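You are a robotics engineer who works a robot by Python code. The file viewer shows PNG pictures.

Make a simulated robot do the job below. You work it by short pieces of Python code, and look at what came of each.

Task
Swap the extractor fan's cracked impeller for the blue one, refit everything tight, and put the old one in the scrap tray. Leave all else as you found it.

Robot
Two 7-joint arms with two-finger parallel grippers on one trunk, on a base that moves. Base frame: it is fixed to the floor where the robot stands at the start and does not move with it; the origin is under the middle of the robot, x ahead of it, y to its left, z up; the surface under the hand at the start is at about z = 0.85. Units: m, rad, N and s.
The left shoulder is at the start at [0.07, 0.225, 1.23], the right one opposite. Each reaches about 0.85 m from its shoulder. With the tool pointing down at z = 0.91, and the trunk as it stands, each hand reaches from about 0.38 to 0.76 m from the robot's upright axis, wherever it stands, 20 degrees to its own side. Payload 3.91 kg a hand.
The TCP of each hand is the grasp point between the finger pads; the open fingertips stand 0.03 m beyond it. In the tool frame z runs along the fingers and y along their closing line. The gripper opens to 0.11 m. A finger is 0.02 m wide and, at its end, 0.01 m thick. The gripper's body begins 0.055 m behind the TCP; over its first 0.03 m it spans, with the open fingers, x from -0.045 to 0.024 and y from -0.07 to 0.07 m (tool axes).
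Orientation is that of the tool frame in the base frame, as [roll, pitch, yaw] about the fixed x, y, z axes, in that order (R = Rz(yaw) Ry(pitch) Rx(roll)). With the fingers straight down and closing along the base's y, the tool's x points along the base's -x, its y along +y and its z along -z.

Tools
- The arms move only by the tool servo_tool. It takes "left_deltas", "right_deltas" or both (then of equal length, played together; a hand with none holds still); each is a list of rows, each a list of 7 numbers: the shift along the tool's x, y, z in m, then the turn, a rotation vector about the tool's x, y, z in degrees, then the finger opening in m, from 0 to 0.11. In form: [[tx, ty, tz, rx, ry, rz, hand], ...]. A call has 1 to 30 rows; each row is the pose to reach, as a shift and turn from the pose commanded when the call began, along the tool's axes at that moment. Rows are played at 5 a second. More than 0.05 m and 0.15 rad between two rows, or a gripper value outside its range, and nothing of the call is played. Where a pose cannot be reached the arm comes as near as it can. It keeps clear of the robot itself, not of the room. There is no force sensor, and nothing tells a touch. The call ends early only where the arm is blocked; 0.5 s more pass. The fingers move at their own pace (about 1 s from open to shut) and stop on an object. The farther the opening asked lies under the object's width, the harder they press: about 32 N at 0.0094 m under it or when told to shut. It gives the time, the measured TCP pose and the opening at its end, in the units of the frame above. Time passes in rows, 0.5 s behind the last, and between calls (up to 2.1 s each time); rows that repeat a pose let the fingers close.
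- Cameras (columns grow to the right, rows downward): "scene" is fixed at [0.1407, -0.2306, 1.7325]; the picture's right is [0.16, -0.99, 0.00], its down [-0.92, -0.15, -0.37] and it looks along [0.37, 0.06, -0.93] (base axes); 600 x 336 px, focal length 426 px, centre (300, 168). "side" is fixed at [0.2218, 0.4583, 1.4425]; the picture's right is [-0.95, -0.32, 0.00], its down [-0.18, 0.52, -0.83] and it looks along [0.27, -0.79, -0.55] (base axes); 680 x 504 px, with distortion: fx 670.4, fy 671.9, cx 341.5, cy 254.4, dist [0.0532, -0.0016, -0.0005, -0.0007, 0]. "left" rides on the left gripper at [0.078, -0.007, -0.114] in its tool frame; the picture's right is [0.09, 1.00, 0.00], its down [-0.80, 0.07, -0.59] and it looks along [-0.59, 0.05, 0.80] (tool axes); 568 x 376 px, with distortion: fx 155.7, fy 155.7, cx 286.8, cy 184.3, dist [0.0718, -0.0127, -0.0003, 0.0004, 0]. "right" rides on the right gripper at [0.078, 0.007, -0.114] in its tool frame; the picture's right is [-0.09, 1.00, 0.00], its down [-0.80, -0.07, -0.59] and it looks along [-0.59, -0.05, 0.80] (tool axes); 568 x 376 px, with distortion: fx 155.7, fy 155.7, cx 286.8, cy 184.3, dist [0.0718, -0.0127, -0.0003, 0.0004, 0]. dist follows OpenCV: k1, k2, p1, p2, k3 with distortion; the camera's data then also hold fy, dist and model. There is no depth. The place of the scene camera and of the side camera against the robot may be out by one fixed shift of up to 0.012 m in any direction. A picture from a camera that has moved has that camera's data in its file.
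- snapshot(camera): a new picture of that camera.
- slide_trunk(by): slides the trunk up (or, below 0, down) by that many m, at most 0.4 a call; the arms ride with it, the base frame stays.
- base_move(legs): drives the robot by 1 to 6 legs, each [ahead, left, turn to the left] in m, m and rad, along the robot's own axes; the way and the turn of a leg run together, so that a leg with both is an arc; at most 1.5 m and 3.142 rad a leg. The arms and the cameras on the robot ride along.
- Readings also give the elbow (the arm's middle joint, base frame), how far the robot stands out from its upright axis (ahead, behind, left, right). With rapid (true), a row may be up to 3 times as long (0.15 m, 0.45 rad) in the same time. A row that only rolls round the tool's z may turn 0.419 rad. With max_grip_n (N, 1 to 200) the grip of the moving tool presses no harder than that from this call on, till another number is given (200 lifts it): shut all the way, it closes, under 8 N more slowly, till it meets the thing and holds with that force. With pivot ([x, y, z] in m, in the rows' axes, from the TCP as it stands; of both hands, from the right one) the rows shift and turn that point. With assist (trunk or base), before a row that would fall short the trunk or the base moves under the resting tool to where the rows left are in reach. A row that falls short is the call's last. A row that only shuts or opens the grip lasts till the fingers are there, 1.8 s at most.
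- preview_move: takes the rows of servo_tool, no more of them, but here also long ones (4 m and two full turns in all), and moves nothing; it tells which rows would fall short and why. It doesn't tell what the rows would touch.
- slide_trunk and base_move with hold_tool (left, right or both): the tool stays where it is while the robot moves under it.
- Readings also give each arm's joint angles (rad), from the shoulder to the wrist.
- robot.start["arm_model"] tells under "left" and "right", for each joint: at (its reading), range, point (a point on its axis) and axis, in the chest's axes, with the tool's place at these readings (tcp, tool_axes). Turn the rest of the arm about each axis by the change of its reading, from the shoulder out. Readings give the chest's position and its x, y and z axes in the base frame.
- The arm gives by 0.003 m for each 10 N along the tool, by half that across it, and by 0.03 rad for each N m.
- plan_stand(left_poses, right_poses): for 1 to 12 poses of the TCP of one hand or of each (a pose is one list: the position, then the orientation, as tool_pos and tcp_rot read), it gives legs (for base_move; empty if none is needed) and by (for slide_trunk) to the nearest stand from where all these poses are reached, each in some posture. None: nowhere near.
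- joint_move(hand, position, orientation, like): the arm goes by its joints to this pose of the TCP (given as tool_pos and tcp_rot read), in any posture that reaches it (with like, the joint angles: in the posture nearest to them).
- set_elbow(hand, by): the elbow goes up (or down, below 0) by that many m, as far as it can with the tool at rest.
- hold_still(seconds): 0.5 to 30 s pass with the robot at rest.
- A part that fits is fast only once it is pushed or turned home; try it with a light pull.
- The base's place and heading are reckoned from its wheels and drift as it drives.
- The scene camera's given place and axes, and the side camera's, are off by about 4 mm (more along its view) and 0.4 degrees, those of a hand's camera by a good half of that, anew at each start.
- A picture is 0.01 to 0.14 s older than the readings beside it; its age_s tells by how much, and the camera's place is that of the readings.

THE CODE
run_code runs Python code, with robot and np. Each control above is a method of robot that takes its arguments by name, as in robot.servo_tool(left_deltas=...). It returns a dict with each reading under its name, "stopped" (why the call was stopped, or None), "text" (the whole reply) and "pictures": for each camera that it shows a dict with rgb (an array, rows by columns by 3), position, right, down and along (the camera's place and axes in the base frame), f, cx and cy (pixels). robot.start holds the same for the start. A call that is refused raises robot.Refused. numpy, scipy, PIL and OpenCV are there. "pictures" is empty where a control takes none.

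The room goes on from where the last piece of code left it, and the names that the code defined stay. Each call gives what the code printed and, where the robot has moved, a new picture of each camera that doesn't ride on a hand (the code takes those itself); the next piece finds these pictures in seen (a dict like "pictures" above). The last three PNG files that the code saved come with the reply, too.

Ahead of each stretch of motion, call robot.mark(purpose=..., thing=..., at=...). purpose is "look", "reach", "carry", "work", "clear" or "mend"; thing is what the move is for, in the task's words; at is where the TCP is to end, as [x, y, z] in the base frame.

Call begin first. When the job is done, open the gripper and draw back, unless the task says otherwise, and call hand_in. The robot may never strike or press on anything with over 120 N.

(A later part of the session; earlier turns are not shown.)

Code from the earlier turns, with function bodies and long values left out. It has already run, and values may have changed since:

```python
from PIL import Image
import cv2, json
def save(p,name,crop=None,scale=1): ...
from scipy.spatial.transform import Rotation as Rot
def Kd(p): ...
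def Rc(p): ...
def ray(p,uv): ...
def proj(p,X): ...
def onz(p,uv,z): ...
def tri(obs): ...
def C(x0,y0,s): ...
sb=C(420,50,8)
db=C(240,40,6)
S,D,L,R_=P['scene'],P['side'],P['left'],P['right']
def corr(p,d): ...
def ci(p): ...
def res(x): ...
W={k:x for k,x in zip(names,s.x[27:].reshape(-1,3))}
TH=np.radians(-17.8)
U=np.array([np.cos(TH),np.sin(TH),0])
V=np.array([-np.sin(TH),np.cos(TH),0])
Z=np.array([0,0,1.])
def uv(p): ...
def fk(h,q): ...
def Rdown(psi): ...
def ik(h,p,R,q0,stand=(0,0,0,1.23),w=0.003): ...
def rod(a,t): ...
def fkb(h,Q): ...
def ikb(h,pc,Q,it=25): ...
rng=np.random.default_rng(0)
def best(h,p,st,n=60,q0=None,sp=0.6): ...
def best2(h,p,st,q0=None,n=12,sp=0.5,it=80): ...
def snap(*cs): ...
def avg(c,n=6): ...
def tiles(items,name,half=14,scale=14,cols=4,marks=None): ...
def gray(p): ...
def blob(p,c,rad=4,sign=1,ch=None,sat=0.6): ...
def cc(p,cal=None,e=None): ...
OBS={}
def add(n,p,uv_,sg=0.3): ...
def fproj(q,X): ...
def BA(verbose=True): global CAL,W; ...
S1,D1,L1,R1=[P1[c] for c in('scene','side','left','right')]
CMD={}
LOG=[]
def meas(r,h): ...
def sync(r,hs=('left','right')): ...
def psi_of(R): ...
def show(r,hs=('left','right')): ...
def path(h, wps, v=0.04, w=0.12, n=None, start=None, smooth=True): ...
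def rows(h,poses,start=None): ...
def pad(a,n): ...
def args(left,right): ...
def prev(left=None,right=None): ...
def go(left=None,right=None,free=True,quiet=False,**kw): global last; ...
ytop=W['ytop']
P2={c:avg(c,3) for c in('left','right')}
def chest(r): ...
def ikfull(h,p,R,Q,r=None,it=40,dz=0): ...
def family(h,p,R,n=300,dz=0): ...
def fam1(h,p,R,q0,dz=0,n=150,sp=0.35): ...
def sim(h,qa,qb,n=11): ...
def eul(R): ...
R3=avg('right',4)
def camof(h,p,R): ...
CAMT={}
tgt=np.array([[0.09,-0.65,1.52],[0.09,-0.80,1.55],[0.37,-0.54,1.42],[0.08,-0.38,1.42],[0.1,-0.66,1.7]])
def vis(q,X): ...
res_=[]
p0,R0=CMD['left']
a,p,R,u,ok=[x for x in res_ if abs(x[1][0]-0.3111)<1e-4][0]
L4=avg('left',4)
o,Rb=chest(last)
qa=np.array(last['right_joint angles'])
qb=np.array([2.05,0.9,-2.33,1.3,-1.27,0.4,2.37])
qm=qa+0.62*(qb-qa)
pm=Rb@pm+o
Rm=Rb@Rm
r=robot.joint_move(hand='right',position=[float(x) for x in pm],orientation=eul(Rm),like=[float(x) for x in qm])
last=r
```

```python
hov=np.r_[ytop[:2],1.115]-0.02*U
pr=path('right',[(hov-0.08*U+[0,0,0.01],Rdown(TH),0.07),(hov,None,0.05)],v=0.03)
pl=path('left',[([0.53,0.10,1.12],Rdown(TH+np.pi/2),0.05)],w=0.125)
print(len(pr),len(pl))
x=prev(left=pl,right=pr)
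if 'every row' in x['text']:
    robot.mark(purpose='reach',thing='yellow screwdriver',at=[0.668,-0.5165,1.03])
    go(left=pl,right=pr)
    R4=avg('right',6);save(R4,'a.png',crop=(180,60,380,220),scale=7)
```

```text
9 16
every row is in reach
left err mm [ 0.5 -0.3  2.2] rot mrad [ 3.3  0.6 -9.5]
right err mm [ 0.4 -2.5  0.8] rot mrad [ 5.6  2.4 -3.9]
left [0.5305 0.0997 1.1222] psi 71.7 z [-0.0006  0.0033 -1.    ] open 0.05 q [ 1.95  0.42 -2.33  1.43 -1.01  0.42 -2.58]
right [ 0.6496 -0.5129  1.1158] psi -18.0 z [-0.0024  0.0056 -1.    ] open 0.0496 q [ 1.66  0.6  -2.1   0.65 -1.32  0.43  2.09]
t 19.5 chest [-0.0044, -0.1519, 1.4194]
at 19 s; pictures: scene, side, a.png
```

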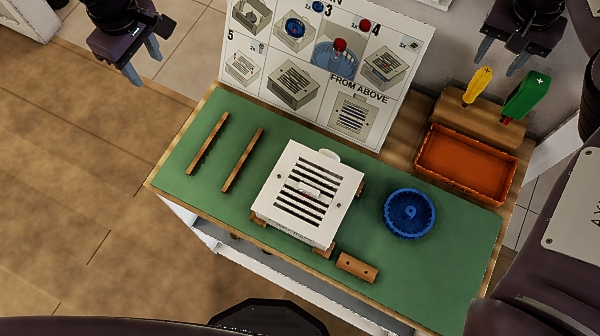

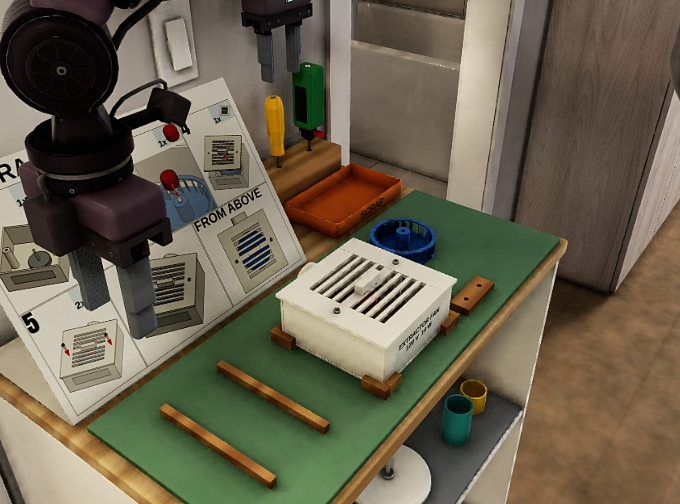

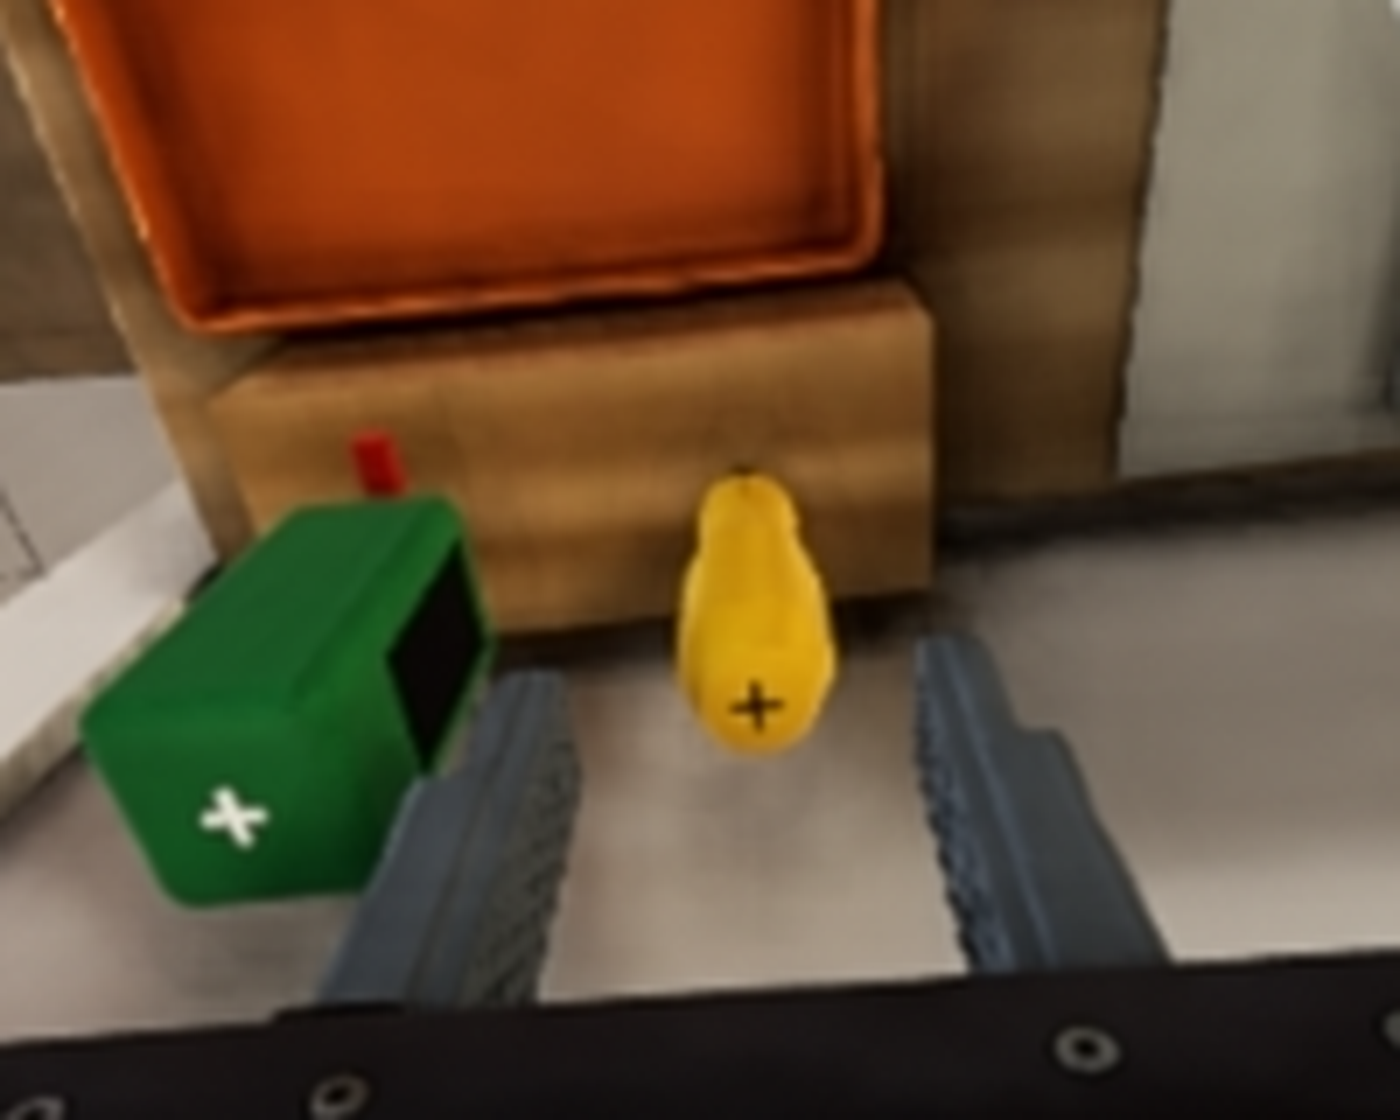

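```python
c7=C(180,60,7)
OBS['ytop']=[];OBS['gtop']=[]
add('ytop',R4,blob(R4,c7(757,705),4.6,ch=0),0.25);add('ytop',S1,blob(S1,sb(537,163),3.2,ch=0),0.3);add('ytop',D1,blob(D1,db(201,344),3,ch=0),0.3);add('ytop',L,C(0,180,8)(437,763),0.6)
add('gtop',R4,blob(R4,c7(235,818),6,sign=-1,ch=0),0.25);add('gtop',S1,blob(S1,sb(959,247),4.2,sign=-1,ch=0),0.3);add('gtop',D1,blob(D1,db(406,156),4,sign=-1,ch=0),0.3)
def autoadd(p,ns,rads,sg=0.3):
    it=[]
    for n,rad in zip(ns,rads):
        u0=fproj(cc(p),W[n]);u=blob(p,u0,rad);print(n,p['name'],u0.round(1),(u-u0).round(2));add(n,p,u,sg);it.append((p,u))
    return it
it=autoadd(P2['right'],['scrL','scrR','h1','h2','bluehub'],[3.5,3.2,3.3,3.3,2.2])
it+=autoadd(R3,['scrL','scrR','h1','h2','bluehub'],[3.5,3.5,4,4,2.3])
BA()
tiles(it+[(p,u) for n in('ytop','gtop') for p,u,_ in OBS[n]],'a.png',half=8,scale=14,cols=6)
print(R4['position'],meas(last,'right')[0]+meas(last,'right')[1]@[.078,.007,-.114])
```

```text
scrL right [415.7 130.7] [-1.21  0.25]
scrR right [370.6 113.7] [-0.91  0.19]
h1 right [358.3  62.1] [-0.94  0.46]
h2 right [343.3  55.1] [-0.9   0.58]
bluehub right [305.8 120.1] [-0.57  0.21]
scrL right [406.4  80.4] [-0.9  -0.02]
scrR right [356.7  76.7] [-0.87  0.02]
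h1 right [328.3  23.1] [-0.95  0.06]
h2 right [310.3  19.9] [-0.91  0.05]
bluehub right [290.4 105. ] [-0.68  0.06]
scrL [ 0.4298 -0.1489  0.9337] si(0.0,-0.0) sc(-0.0,-0.1) le(-0.0,0.0) ri(-0.1,-0.1) ri(0.1,0.1) ri(0.2,-0.0) ri(-0.0,0.0)
scrR [ 0.3893 -0.2749  0.9333] si(-0.0,0.1) sc(-0.0,0.0) le(-0.0,-0.0) ri(-0.0,-0.1) le(-0.1,0.1) ri(0.0,0.1) ri(0.0,0.0)
h1 [ 0.2931 -0.3115  0.8684] sc(-0.0,-0.0) si(-0.0,-0.0) le(0.1,-0.1) ri(0.0,-0.1) le(-0.1,0.0) ri(-0.1,0.0) ri(0.0,-0.0) ri(0.1,0.0)
h2 [ 0.2808 -0.3497  0.8682] sc(-0.0,-0.1) si(0.1,-0.0) le(0.0,-0.1) ri(0.0,0.0) le(0.0,-0.0) ri(-0.1,0.1) ri(0.0,-0.1) ri(0.1,0.0)
bluehub [ 0.4151 -0.4245  0.8905] si(-0.0,0.0) le(0.0,0.1) ri(-0.1,0.0) le(-0.0,-0.0) ri(0.1,-0.1) sc(0.0,0.0) ri(-0.1,0.0) ri(0.0,-0.0)
lidBL [ 0.515  -0.1572  0.9315] sc(-0.2,0.3) si(-0.2,-0.3) ri(-0.1,-0.3)
lidBR [ 0.4636 -0.3173  0.9325] sc(-0.2,0.4) si(-0.1,-0.6) le(0.5,-2.1) ri(-0.3,0.5)
lidFL [ 0.3546 -0.1062  0.9308] sc(-0.2,-0.0) si(0.1,0.1) ri(0.0,-0.0) le(-0.5,0.2)
lidFR [ 0.3034 -0.2665  0.9295] sc(2.2,0.2) si(0.2,0.4) le(0.4,-0.6) ri(-0.3,0.3) le(-0.2,0.7) ri(0.9,0.2)
ytop [ 0.6689 -0.5167  1.0438] ri(0.0,-0.0) sc(0.1,0.0) si(-0.0,0.1) le(-0.1,0.5)
yhole [ 0.6661 -0.5191  0.9168] sc(0.2,0.2) si(0.1,-0.2) le(0.1,0.1) le(0.4,-0.0)
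gtop [ 0.6381 -0.5981  1.0754] ri(-0.0,-0.0) sc(-0.0,-0.1) si(-0.0,0.0)
ghole [ 0.6399 -0.5988  0.9183] sc(0.2,-0.0) si(0.2,-0.2) le(0.0,0.3) le(0.3,-0.2)
rail1b [0.5869 0.0038 0.8675] sc(-0.0,0.0) si(-0.0,-0.0)
rail2b [ 0.5596 -0.0813  0.8672] sc(-0.0,0.4) si(-0.1,-0.1)
{'scene': array([ 0.0033,  0.0013, -0.0012,  0.0013, -0.0055,  0.0023]), 'side': array([ 0.0033, -0.0026, -0.004 ,  0.0025, -0.0033,  0.0008]), 'left': array([-0.0004, -0.0003,  0.0001, -0.0002, -0.001 ,  0.0001]), 'right': array([ 0.0004, -0.0003,  0.0005, -0.001 , -0.0011, -0.0018]), 'odo': array([0.0003, 0.0004, 0.0012])} cost 18.339930139220478
[ 0.5784 -0.4816  1.2291] [ 0.5779 -0.4827  1.2301]
at 19 s; pictures: a.png
```

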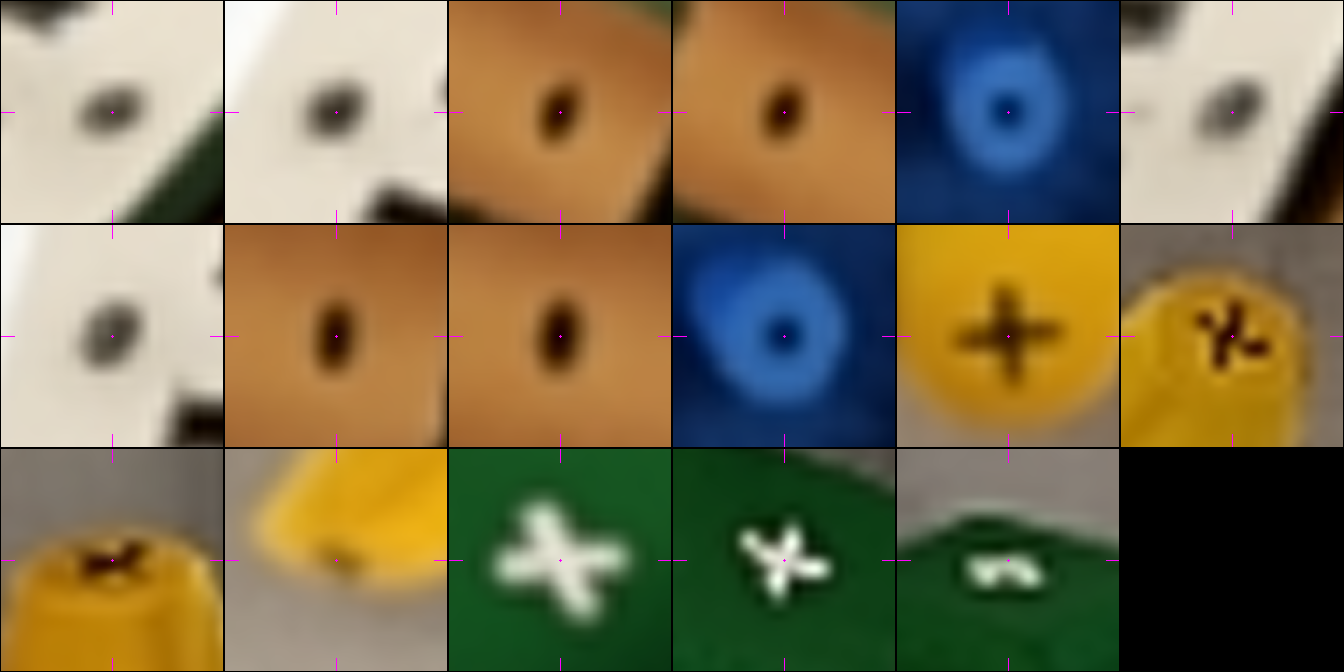

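```python
import inspect
def edges(p,rowsv,x0,x1,score,thr=None):
    im=p['f32'] if 'f32' in p else p['rgb'].astype(np.float32);s_=score(im);out=[]
    for y in rowsv:
        l=s_[y,x0:x1];i=l.argmax();t=(l.max()+np.percentile(l,10))/2 if thr is None else thr
        a=i
        while a>0 and l[a]>t:a-=1
        b=i
        while b<len(l)-1 and l[b]>t:b+=1
        xa=a+(t-l[a])/(l[a+1]-l[a]+1e-9);xb=b-(t-l[b])/(l[b-1]-l[b]+1e-9)
        out.append((y+.5,x0+xa+.5,x0+xb+.5))
    return np.array(out)
def onplane(q,uv_,n,d):
    o,v=ray(q,uv_);return o+v*(d-o@n)/(v@n)
D4=avg('side',6);q=cc(D4)
E=edges(D4,range(100,156,3),255,292,lambda im:im[:,:,0]-im[:,:,2],thr=75)
vv=W['yhole']@V
for y,a,b in E:
    vz=vv+0.003*(156-y)/56
    A_,B_=onplane(q,[a,y],V,vz),onplane(q,[b,y],V,vz);print(y,uv((A_+B_)/2),'w %.4f'%np.linalg.norm(A_-B_))
E=edges(D4,range(158,167,2),270,288,lambda im:-im[:,:,0])
for y,a,b in E:
    A_,B_=onplane(q,[a,y],V,vv),onplane(q,[b,y],V,vv);print(y,uv((A_+B_)/2),'w %.4f'%np.linalg.norm(A_-B_))
print(uv(W['yhole']),uv(W['ytop']))
pm,Rm=meas(last,'right');print('cam vs tool rot',Rot.from_matrix((Rm.T@Rc(R4).T)@CAMT['right'][1].T).as_rotvec())
save(D4,'a.png',crop=(250,85,310,180),scale=12)
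```

```text
100.5 [ 0.7947 -0.2876  1.0384] w 0.0374
103.5 [ 0.7949 -0.2878  1.0332] w 0.0419
106.5 [ 0.7951 -0.2879  1.0279] w 0.0453
109.5 [ 0.7946 -0.2881  1.0227] w 0.0446
112.5 [ 0.7949 -0.2882  1.0174] w 0.0450
115.5 [ 0.7951 -0.2884  1.012 ] w 0.0453
118.5 [ 0.7949 -0.2886  1.0067] w 0.0441
121.5 [ 0.7949 -0.2887  1.0013] w 0.0438
124.5 [ 0.7948 -0.2889  0.9959] w 0.0438
127.5 [ 0.7948 -0.2891  0.9904] w 0.0434
130.5 [ 0.7947 -0.2892  0.985 ] w 0.0419
133.5 [ 0.7946 -0.2894  0.9795] w 0.0392
136.5 [ 0.7949 -0.2895  0.9738] w 0.0378
139.5 [ 0.7952 -0.2897  0.9682] w 0.0361
142.5 [ 0.7951 -0.2899  0.9626] w 0.0336
145.5 [ 0.7949 -0.29    0.957 ] w 0.0330
148.5 [ 0.7952 -0.2902  0.9512] w 0.0337
151.5 [ 0.7943 -0.2903  0.9458] w 0.0364
154.5 [ 0.7942 -0.2905  0.9401] w 0.0327
158.5 [ 0.7951 -0.2906  0.9322] w 0.0077
160.5 [ 0.7906 -0.2906  0.9296] w 0.0211
162.5 [ 0.7955 -0.2906  0.9243] w 0.0229
164.5 [ 0.8025 -0.2906  0.9184] w 0.0298
166.5 [ 0.7931 -0.2906  0.9173] w 0.0136
[ 0.7929 -0.2906  0.9168] [ 0.7948 -0.2875  1.0438]
cam vs tool rot [ 0.0007 -0.0012  0.0003]
at 19 s; pictures: a.png
```

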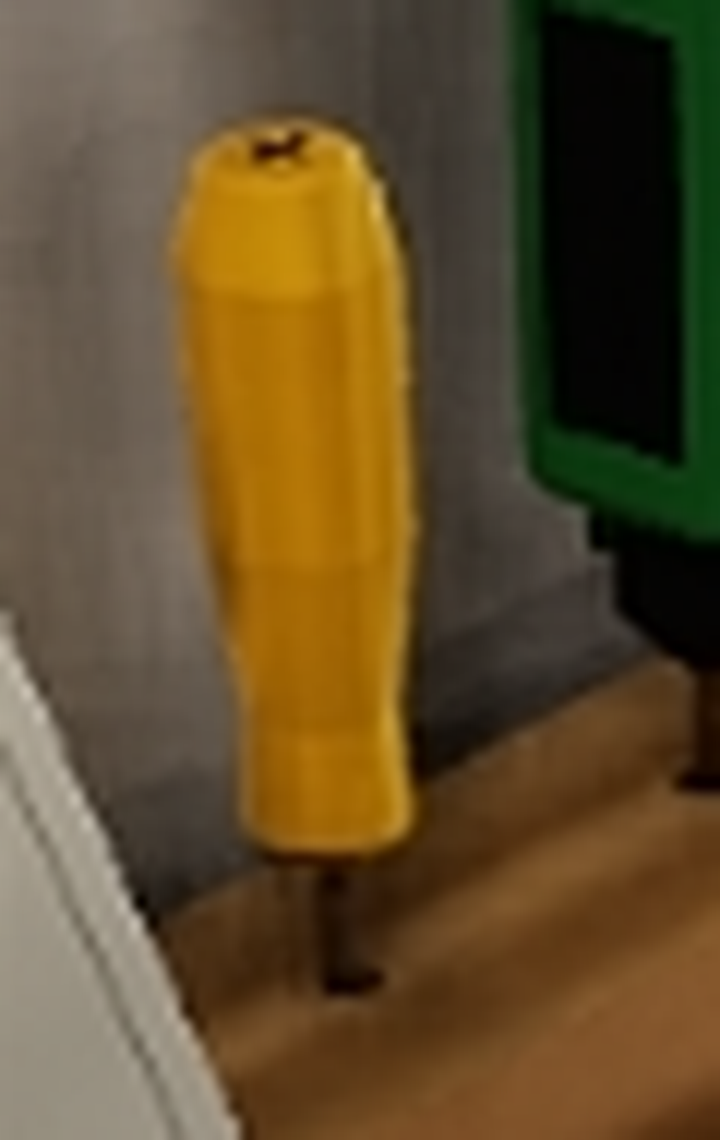

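```python
print('switch',uv(tri([(cc(S1),[446.7,11.25]),(cc(D1),[198,76.4])])[0]))
pt=np.array([0.2958,-0.1408,1.1177]);Rt=Rot.from_euler('xyz',[3.139,-0.003,-3.031]).as_matrix()
def draw(p,polys,name,crop,scale):
    im=np.array(Image.fromarray(p['rgb']).crop(crop).resize((int((crop[2]-crop[0])*scale),int((crop[3]-crop[1])*scale)),Image.BICUBIC))
    q=cc(p)
    for X,col in polys:
        u=(fproj(q,np.array(X,float).reshape(-1,3))-crop[:2])*scale
        if len(u)==1:cv2.drawMarker(im,tuple(int(round(a)) for a in u[0]),col,cv2.MARKER_CROSS,11,1)
        else:cv2.polylines(im,[(u*16).round().astype(np.int32)],False,col,1,cv2.LINE_AA,4)
    if name:Image.fromarray(im).save(name)
    return im
def circ(c,r,a=np.array([1.,0,0]),b=np.array([0,1.,0])): 
    t=np.linspace(0,2*np.pi,49)[:,None];return np.array(c)+r*(np.cos(t)*a+np.sin(t)*b)
pt=np.array([0.3063,-0.0225,1.1173]);Rt=Rot.from_euler('xyz',[3.14,-0.001,3.139]).as_matrix()
T=lambda l:[pt+Rt@np.array(x) for x in l]
pol=[(T([[-.045,y,-.05],[-.045,y,-.25]]),(0,255,0)) for y in(0,0.03)]+[(T([[0,0,0.03],[0,0,-.25]]),(255,0,255))]
pol+=[(circ(pt+Rt@[0,0,z],0.045),(0,255,255)) for z in(-.135,-.19,-.25)]
Db=dict(D);Db['rgb']=(255*(D['rgb']/255.)**0.6).astype(np.uint8)
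draw(Db,pol,'a.png',(340,0,600,340),4);
Db=dict(D4);Db['rgb']=(255*(D4['rgb']/255.)**0.6).astype(np.uint8)
pt,Rt=meas(last,'left');pol=[(T([[-.045,y,-.05],[-.045,y,-.25]]),(0,255,0)) for y in(0,0.03)]+[(T([[0,0,0.03],[0,0,-.25]]),(255,0,255))]+[(circ(pt+Rt@[0,0,z],0.045),(0,255,255)) for z in(-.135,-.19,-.25)]
draw(Db,pol,'b.png',(0,0,220,350),4);
```

```text
switch [ 0.8374 -0.1695  1.1018]
at 19 s; pictures: a.png, b.png
```

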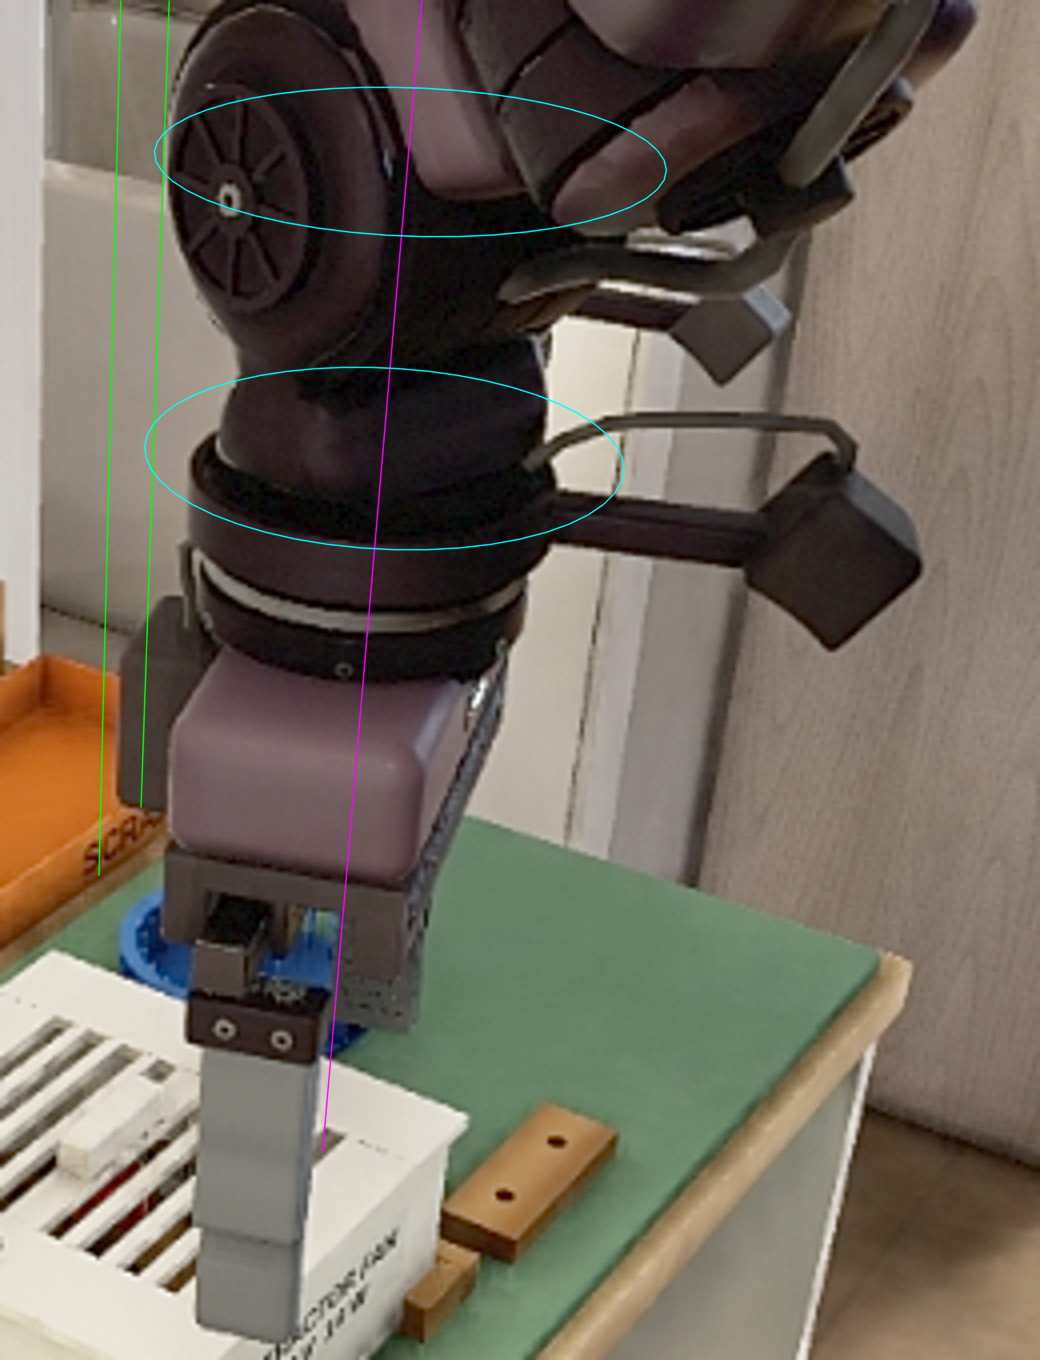

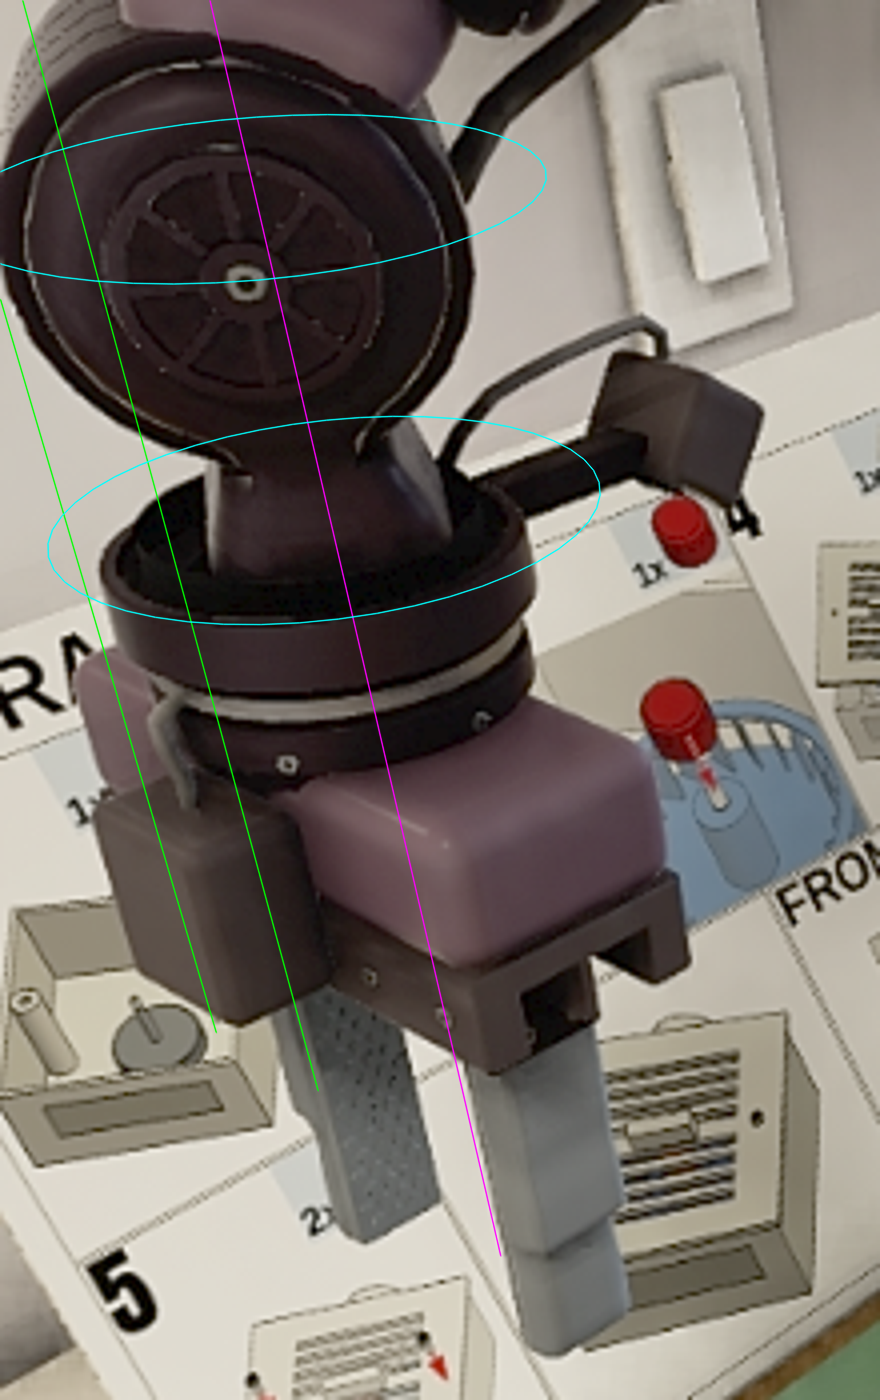

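```python
def UV(u,v,z): return u*U+v*V+z*Z
gy=UV(0.7930,-0.2895,1.115)
Q,e,El=ikfull('right',gy,Rdown(TH),last['right_joint angles']);print(Q,e)
o,Rb=chest(last);p_,R_c,Ps,As=fkb('right',Q)
for j in(3,4,5):print(j+1,uv(Rb@Ps[0,j]+o),'axis uvz',uv(Rb@As[0,j]))
x=prev(right=path('right',[(gy,Rdown(TH),0.05)],n=3))
x=prev(right=path('right',[(gy,Rdown(TH),0.05),(gy-[0,0,0.098],None,None)],v=0.01))
S4=avg('scene',2);S4b=dict(S4);S4b['rgb']=(255*(S4['rgb']/255.)**0.6).astype(np.uint8);save(S4b,'a.png',crop=(420,0,600,150),scale=6)
```

```text
[[ 1.5652  0.3764 -2.3803  0.2738 -1.2828  0.772   2.011 ]] [0.]
4 [ 0.4933 -0.2946  1.4028] axis uvz [-0.028   0.726   0.6871]
5 [ 0.7707 -0.2421  1.3588] axis uvz [ 0.3054 -0.6483  0.6975]
6 [ 0.793  -0.2895  1.305 ] axis uvz [ 0.9047  0.4261 -0.    ]
every row is in reach
every row is in reach
at 19 s; pictures: scene, side, a.png
```

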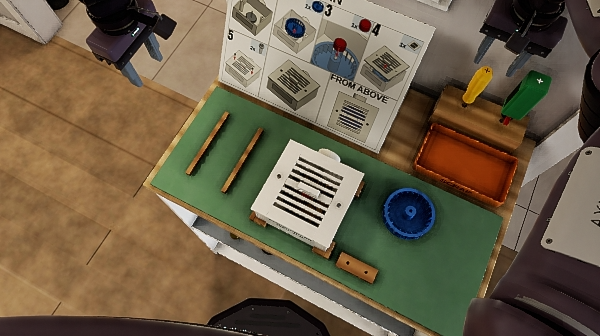

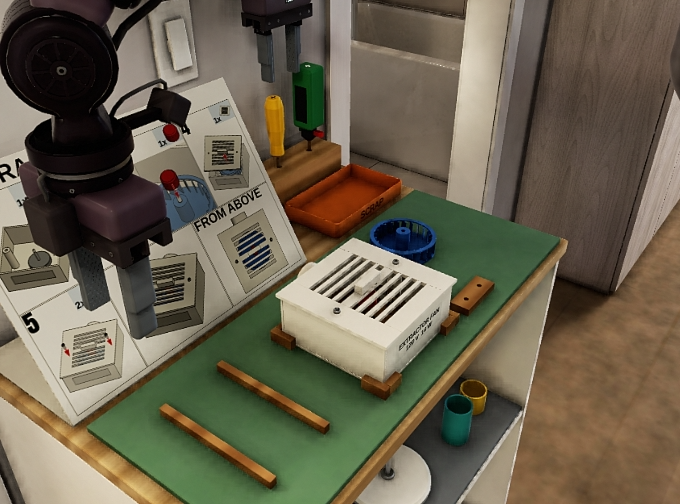

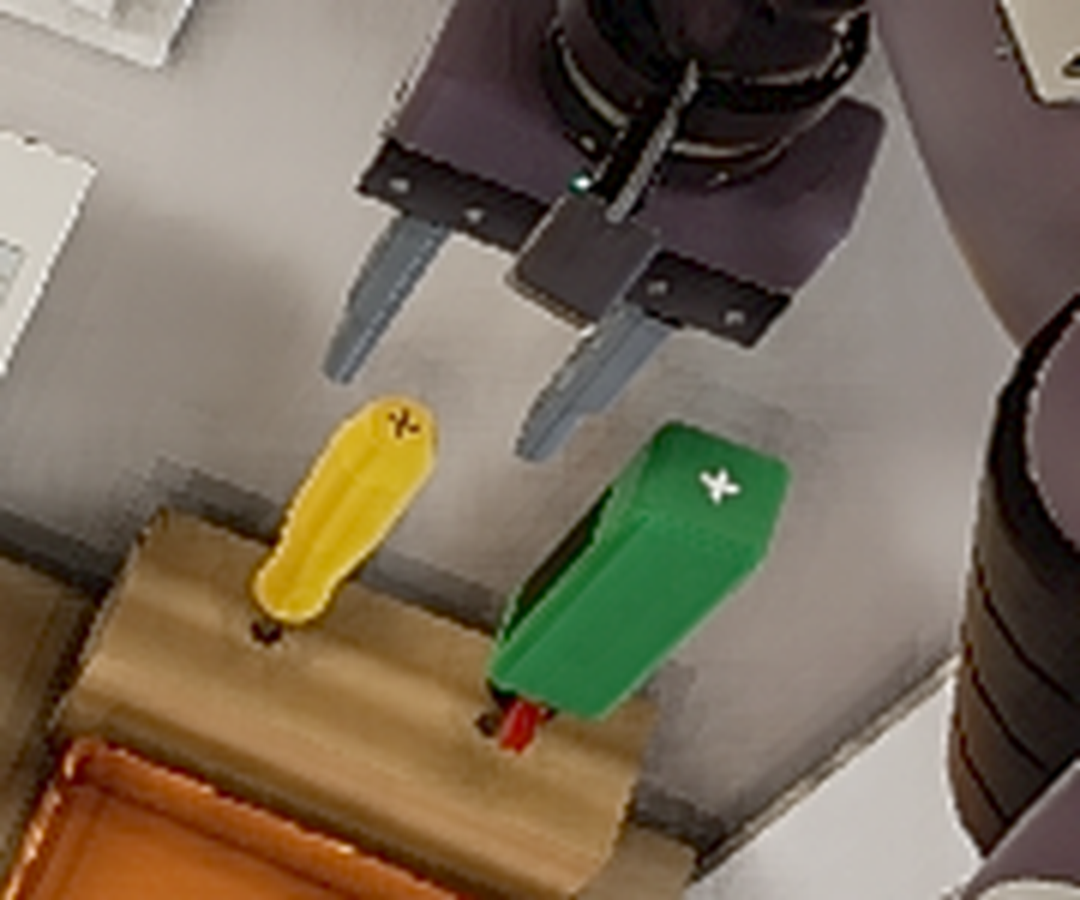

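```python
gy=UV(0.7930,-0.2895,1.088)
go(right=path('right',[(gy+[0,0,0.012],Rdown(TH),0.05),(gy,None,None)],v=0.012))
print(uv(meas(last,'right')[0]))
R5=avg('right',5)
u=blob(R5,fproj(cc(R5),W['ytop']),5.5,ch=0);print(u,fproj(cc(R5),W['ytop']))
X=onz(cc(R5),u,W['ytop'][2]);print(uv(X))
pm,Rm=meas(last,'right');print('cam in tool',Rm.T@(R5['position']-pm))
T=lambda l:[pm+Rm@np.array(x) for x in l]
g=last['right_opening']/2
pol=[(T([[-.01,s*g,-.03],[-.01,s*g,.03],[.01,s*g,.03],[.01,s*g,-.03]]),(0,255,0)) for s in(1,-1)]+[([W['ytop']],(255,0,255)),([np.r_[pm[:2],W['ytop'][2]]],(255,0,0))]
draw(R5,pol,'a.png',(220,100,360,220),9);
D5=avg('side',3);draw(D5,pol,'b.png',(220,20,340,180),7);
```

```text
right err mm [ 0.8  1.4 -1.9] rot mrad [-4.4  1.4  5.1]
right [ 0.6673 -0.5167  1.0861] psi -17.5 z [-0.0014 -0.0044 -1.    ] open 0.0496 q [ 1.55  0.42 -2.3   0.37 -1.23  0.66  2.06]
t 21.4 chest [-0.0028, -0.1516, 1.4188]
[ 0.7933 -0.288   1.0861]
[285.4652 157.7907] [287.6719 157.6718]
[ 0.7947 -0.29    1.0438]
cam in tool [ 0.078   0.0056 -0.1147]
at 21 s; pictures: scene, side, a.png, b.png
```

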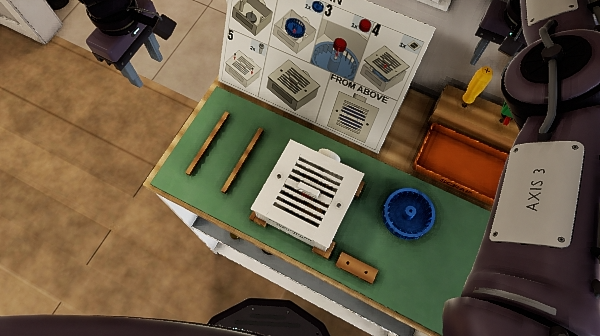

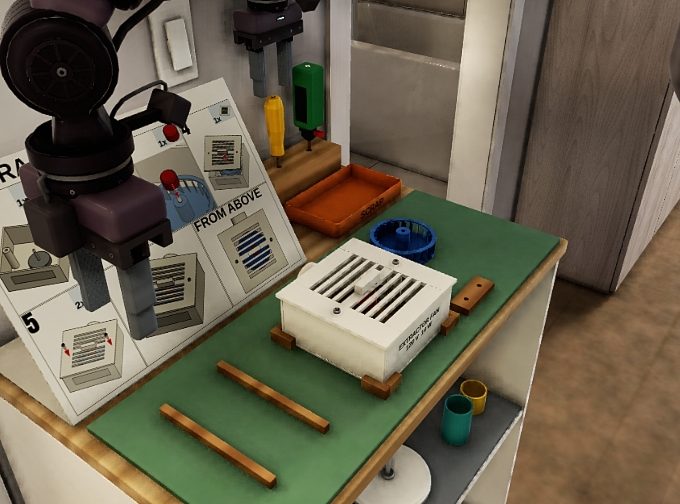

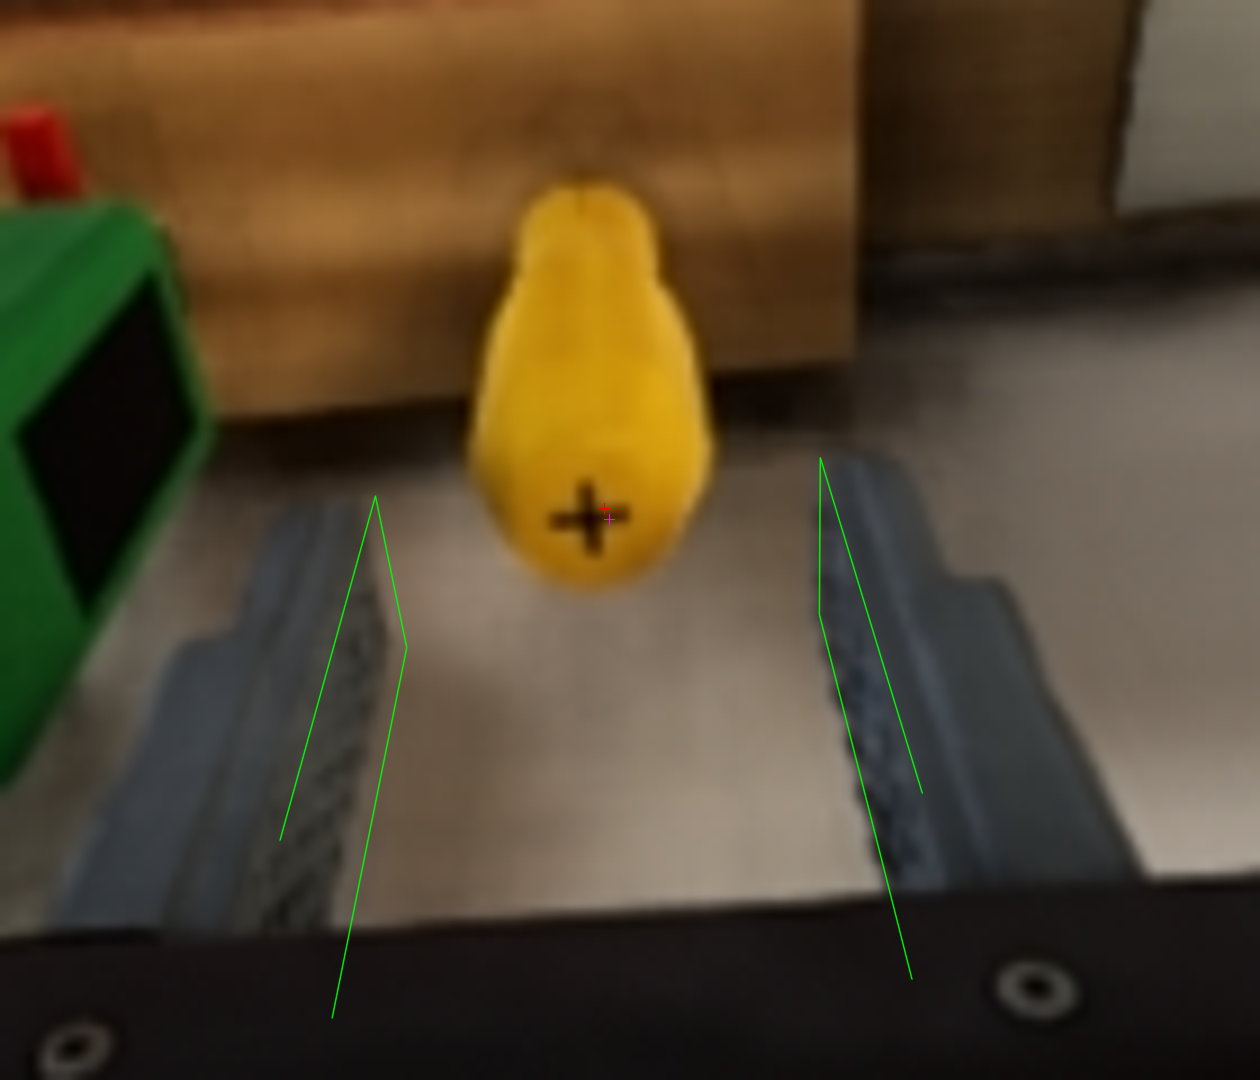

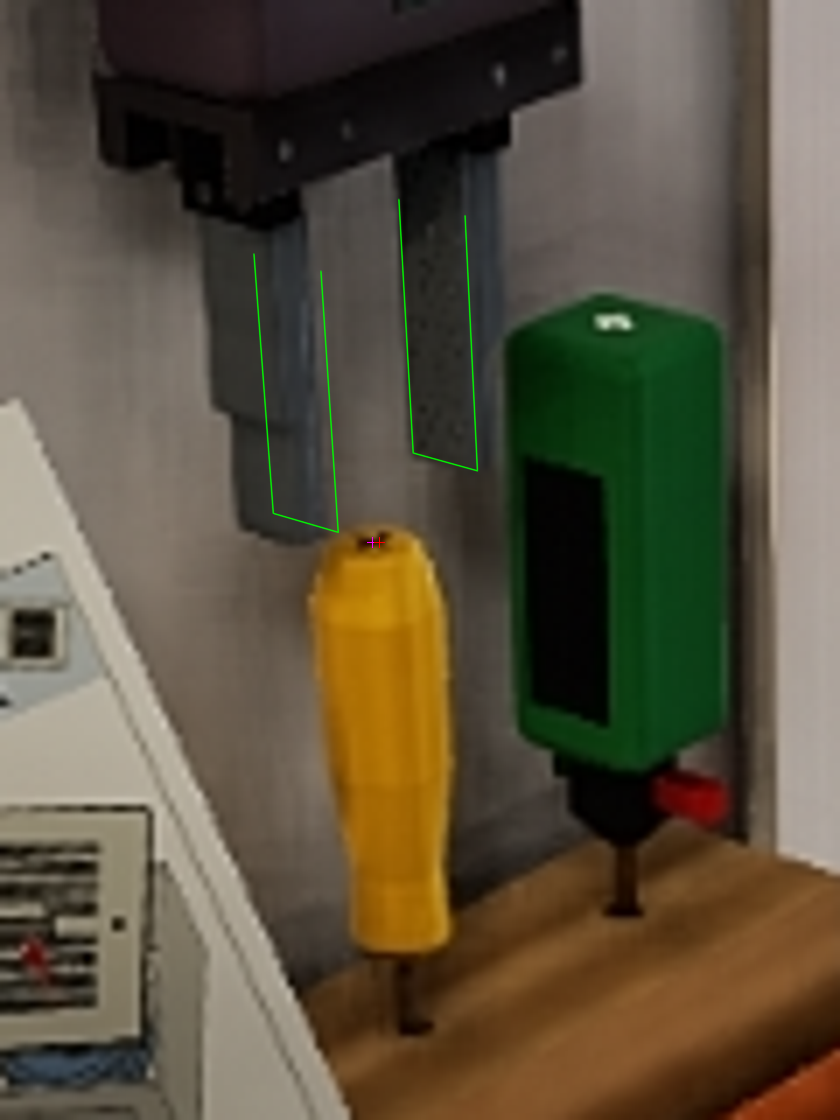

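```python
def trunk(by):
    global last
    r=robot.slide_trunk(by=by);last=r;LOG.append(r)
    for h in('left','right'):
        p,R=meas(r,h);print(h,'err mm',((p-CMD[h][0]-[0,0,by])*1000).round(1))
        CMD[h]=(CMD[h][0]+[0,0,by],CMD[h][1])
    blend(r,['left','right'],0.5);show(r);return r
def blend(r,hs,k):
    for h in hs:
        p,R=meas(r,h);p0,R0=CMD[h]
        CMD[h]=(p0+k*(p-p0),Rot.from_rotvec(k*Rot.from_matrix(R@R0.T).as_rotvec()).as_matrix()@R0)
# readings are noisy: take the middle between the last aim and its reading
CMD['right']=((CMD['right'][0]+gy)/2,Rot.from_rotvec(0.5*Rot.from_matrix(CMD['right'][1]@Rdown(TH).T).as_rotvec()).as_matrix()@Rdown(TH))
trunk(-0.069)
R6=avg('right',4);D6=avg('side',3)
pm,Rm=meas(last,'right');print(uv(pm),uv(CMD['right'][0]))
u=blob(R6,fproj(cc(R6),W['ytop']),8,ch=0);X=onz(cc(R6),u,W['ytop'][2]);print(u,uv(X),'in tool',Rm.T@(X-pm))
g=last['right_opening']/2
pol=[(T([[-.01,s*g,-.03],[-.01,s*g,.03],[.01,s*g,.03],[.01,s*g,-.03]]),(0,255,0)) for s in(1,-1)]+[([W['ytop']],(255,0,255)),([np.r_[pm[:2],W['ytop'][2]]],(255,0,0))]
draw(R6,pol,'a.png',(220,100,360,220),9);draw(D6,pol,'b.png',(220,20,340,180),7);
```

```text
left err mm [-0.1  0.8 -1.4]
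right err mm [0.6 1.8 1.4]
left [0.5304 0.1005 1.0518] psi 71.7 z [ 0.0015  0.0027 -1.    ] open 0.05 q [ 1.94  0.42 -2.33  1.43 -1.02  0.41 -2.58]
right [ 0.6675 -0.5156  1.0194] psi -17.6 z [ 0.004 -0.004 -1.   ] open 0.0496 q [ 1.56  0.43 -2.31  0.38 -1.22  0.67  2.07]
t 22.8 chest [-0.0034, -0.1508, 1.3518]
[ 0.7932 -0.2869  1.0194] [ 0.7932 -0.2878  1.0187]
[285.3161 201.4086] [ 0.7964 -0.2891  1.0438] in tool [-0.0034 -0.0023 -0.0244]
at 23 s; pictures: scene, side, a.png, b.png
```

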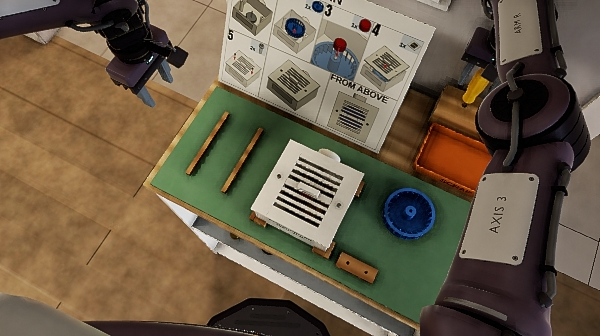

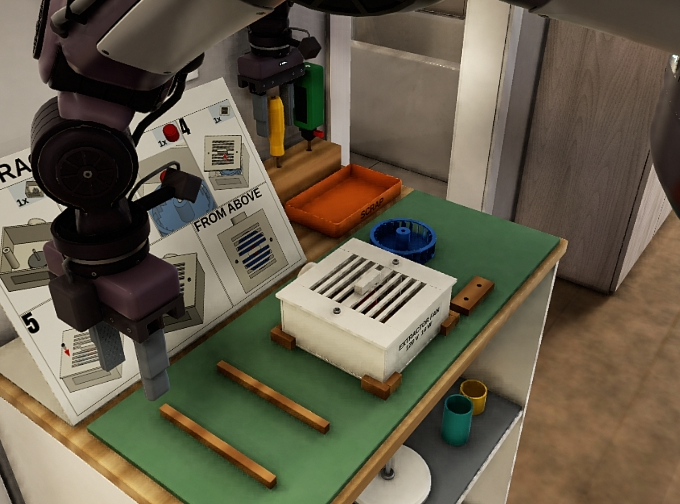

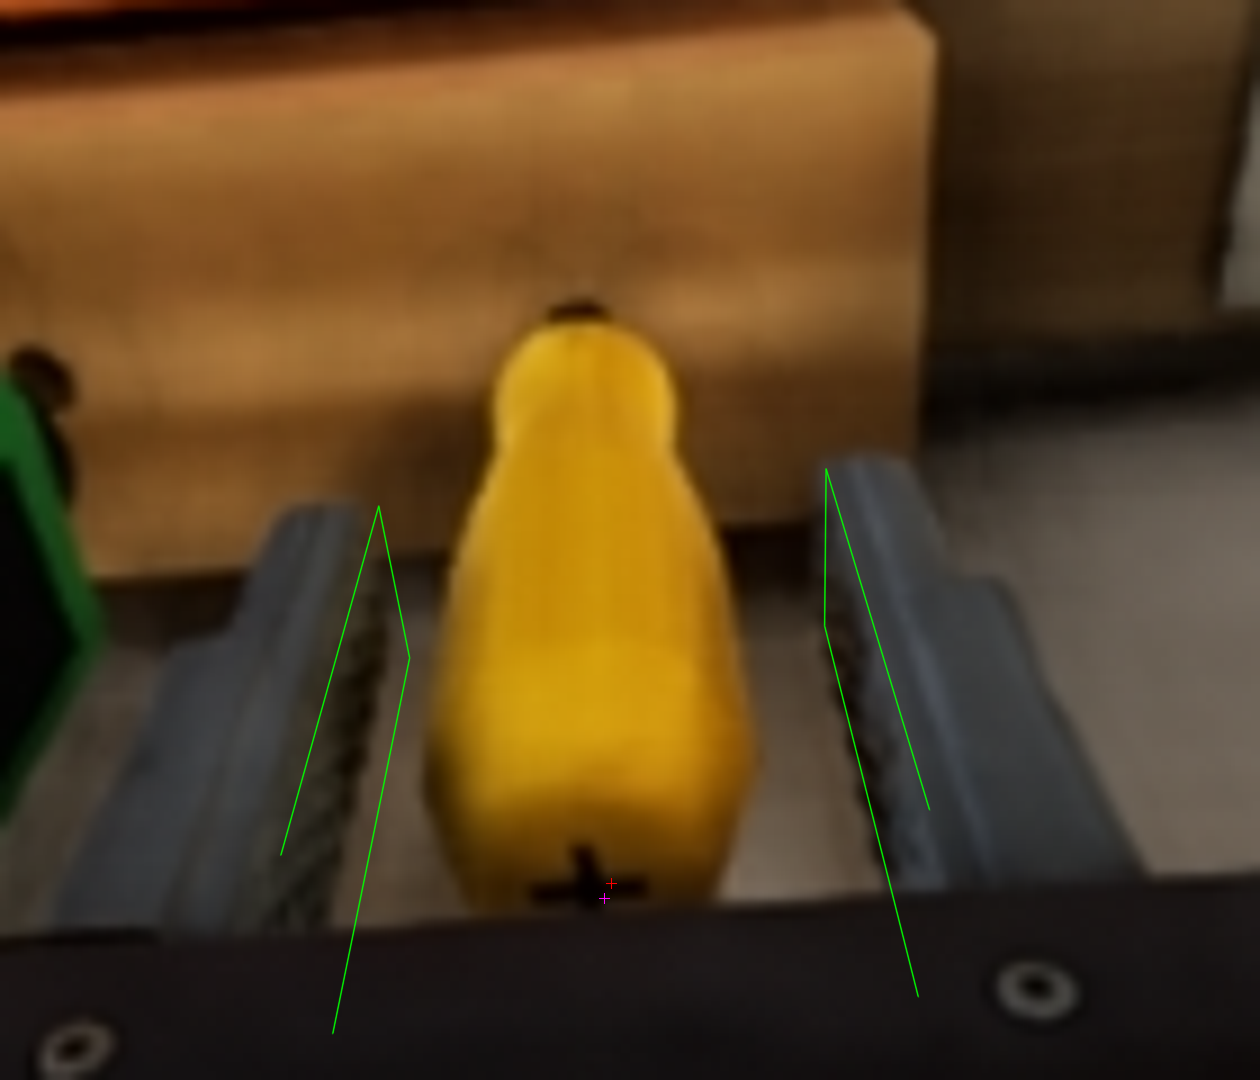

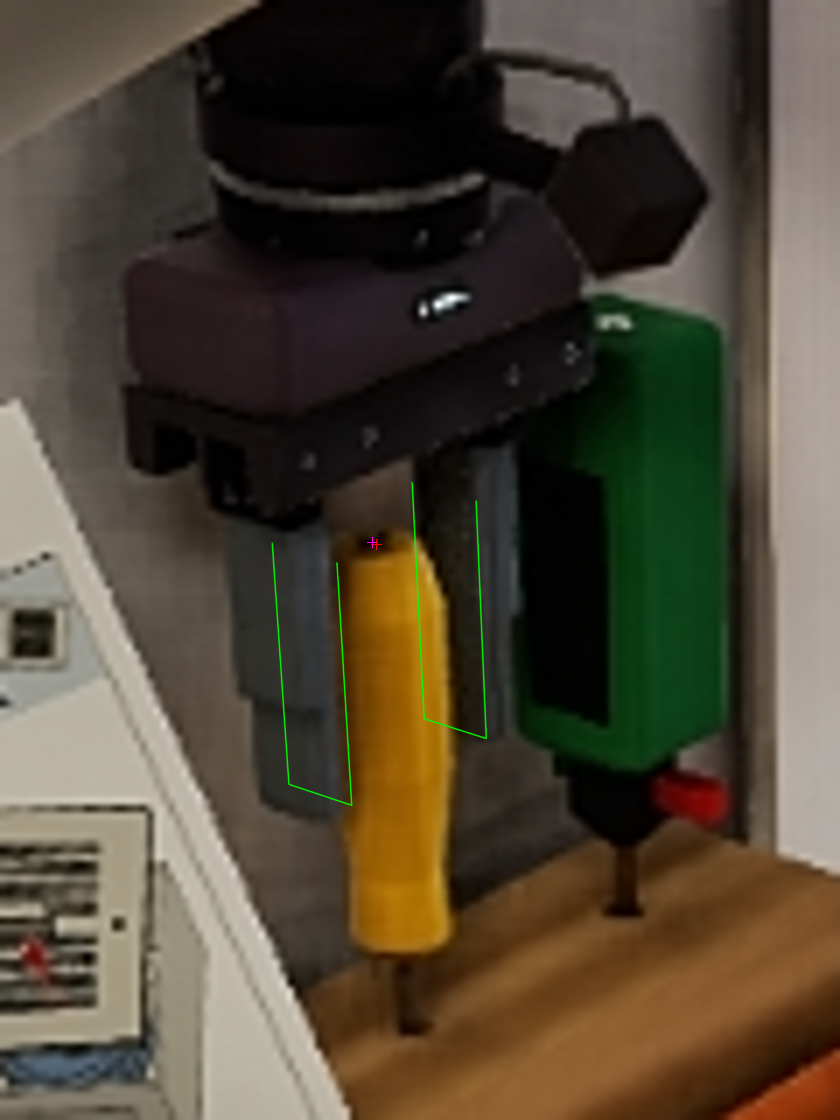

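```python
p0,R0=CMD['right'];pg=p0-0.0015*V-0.001*Z
go(right=[(pg,R0,0.036),(pg,R0,0.0),(pg,R0,0.0),(pg,R0,0.0)],free=False)
YGRASP=(CMD['right'],meas(last,'right'),last['right_joint angles'],last['chest position'])
R7=avg('right',4);D7=avg('side',3)
if 0.024<last['right_opening']<0.036:
    robot.mark(purpose='carry',thing='yellow screwdriver',at=[0.43,-0.149,1.11])
    trunk(0.072)
R8=avg('right',5);D8=avg('side',5)
a=np.hstack([draw(p,[],None,(230,20,330,180),6) for p in(D7,D8)]);Image.fromarray(a).save('a.png')
a=np.hstack([draw(p,[],None,(245,110,325,215),8) for p in(R7,R8)]);Image.fromarray(a).save('b.png')
```

```text
right err mm [-0.2  0.3 -2. ] rot mrad [ 2.4  0.8 -4.7]
right [ 0.6666 -0.5176  1.0157] psi -17.9 z [ 0.0008 -0.0007 -1.    ] open 0.0307 q [ 1.55  0.43 -2.3   0.37 -1.22  0.66  2.07]
t 24.0 chest [-0.0029, -0.1508, 1.3518]
left err mm [ 1.8  0.4 -1.7]
right err mm [ 0.6  0.2 -2.5]
left [0.5322 0.1005 1.1228] psi 71.7 z [-0.0006  0.0033 -1.    ] open 0.05 q [ 1.95  0.42 -2.33  1.43 -1.02  0.41 -2.58]
right [ 0.6674 -0.5177  1.0872] psi -17.9 z [ 0.0008 -0.0007 -1.    ] open 0.0306 q [ 1.56  0.44 -2.3   0.39 -1.21  0.66  2.08]
t 25.4 chest [-0.0036, -0.1501, 1.4211]
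at 25 s; pictures: scene, side, a.png, b.png
```

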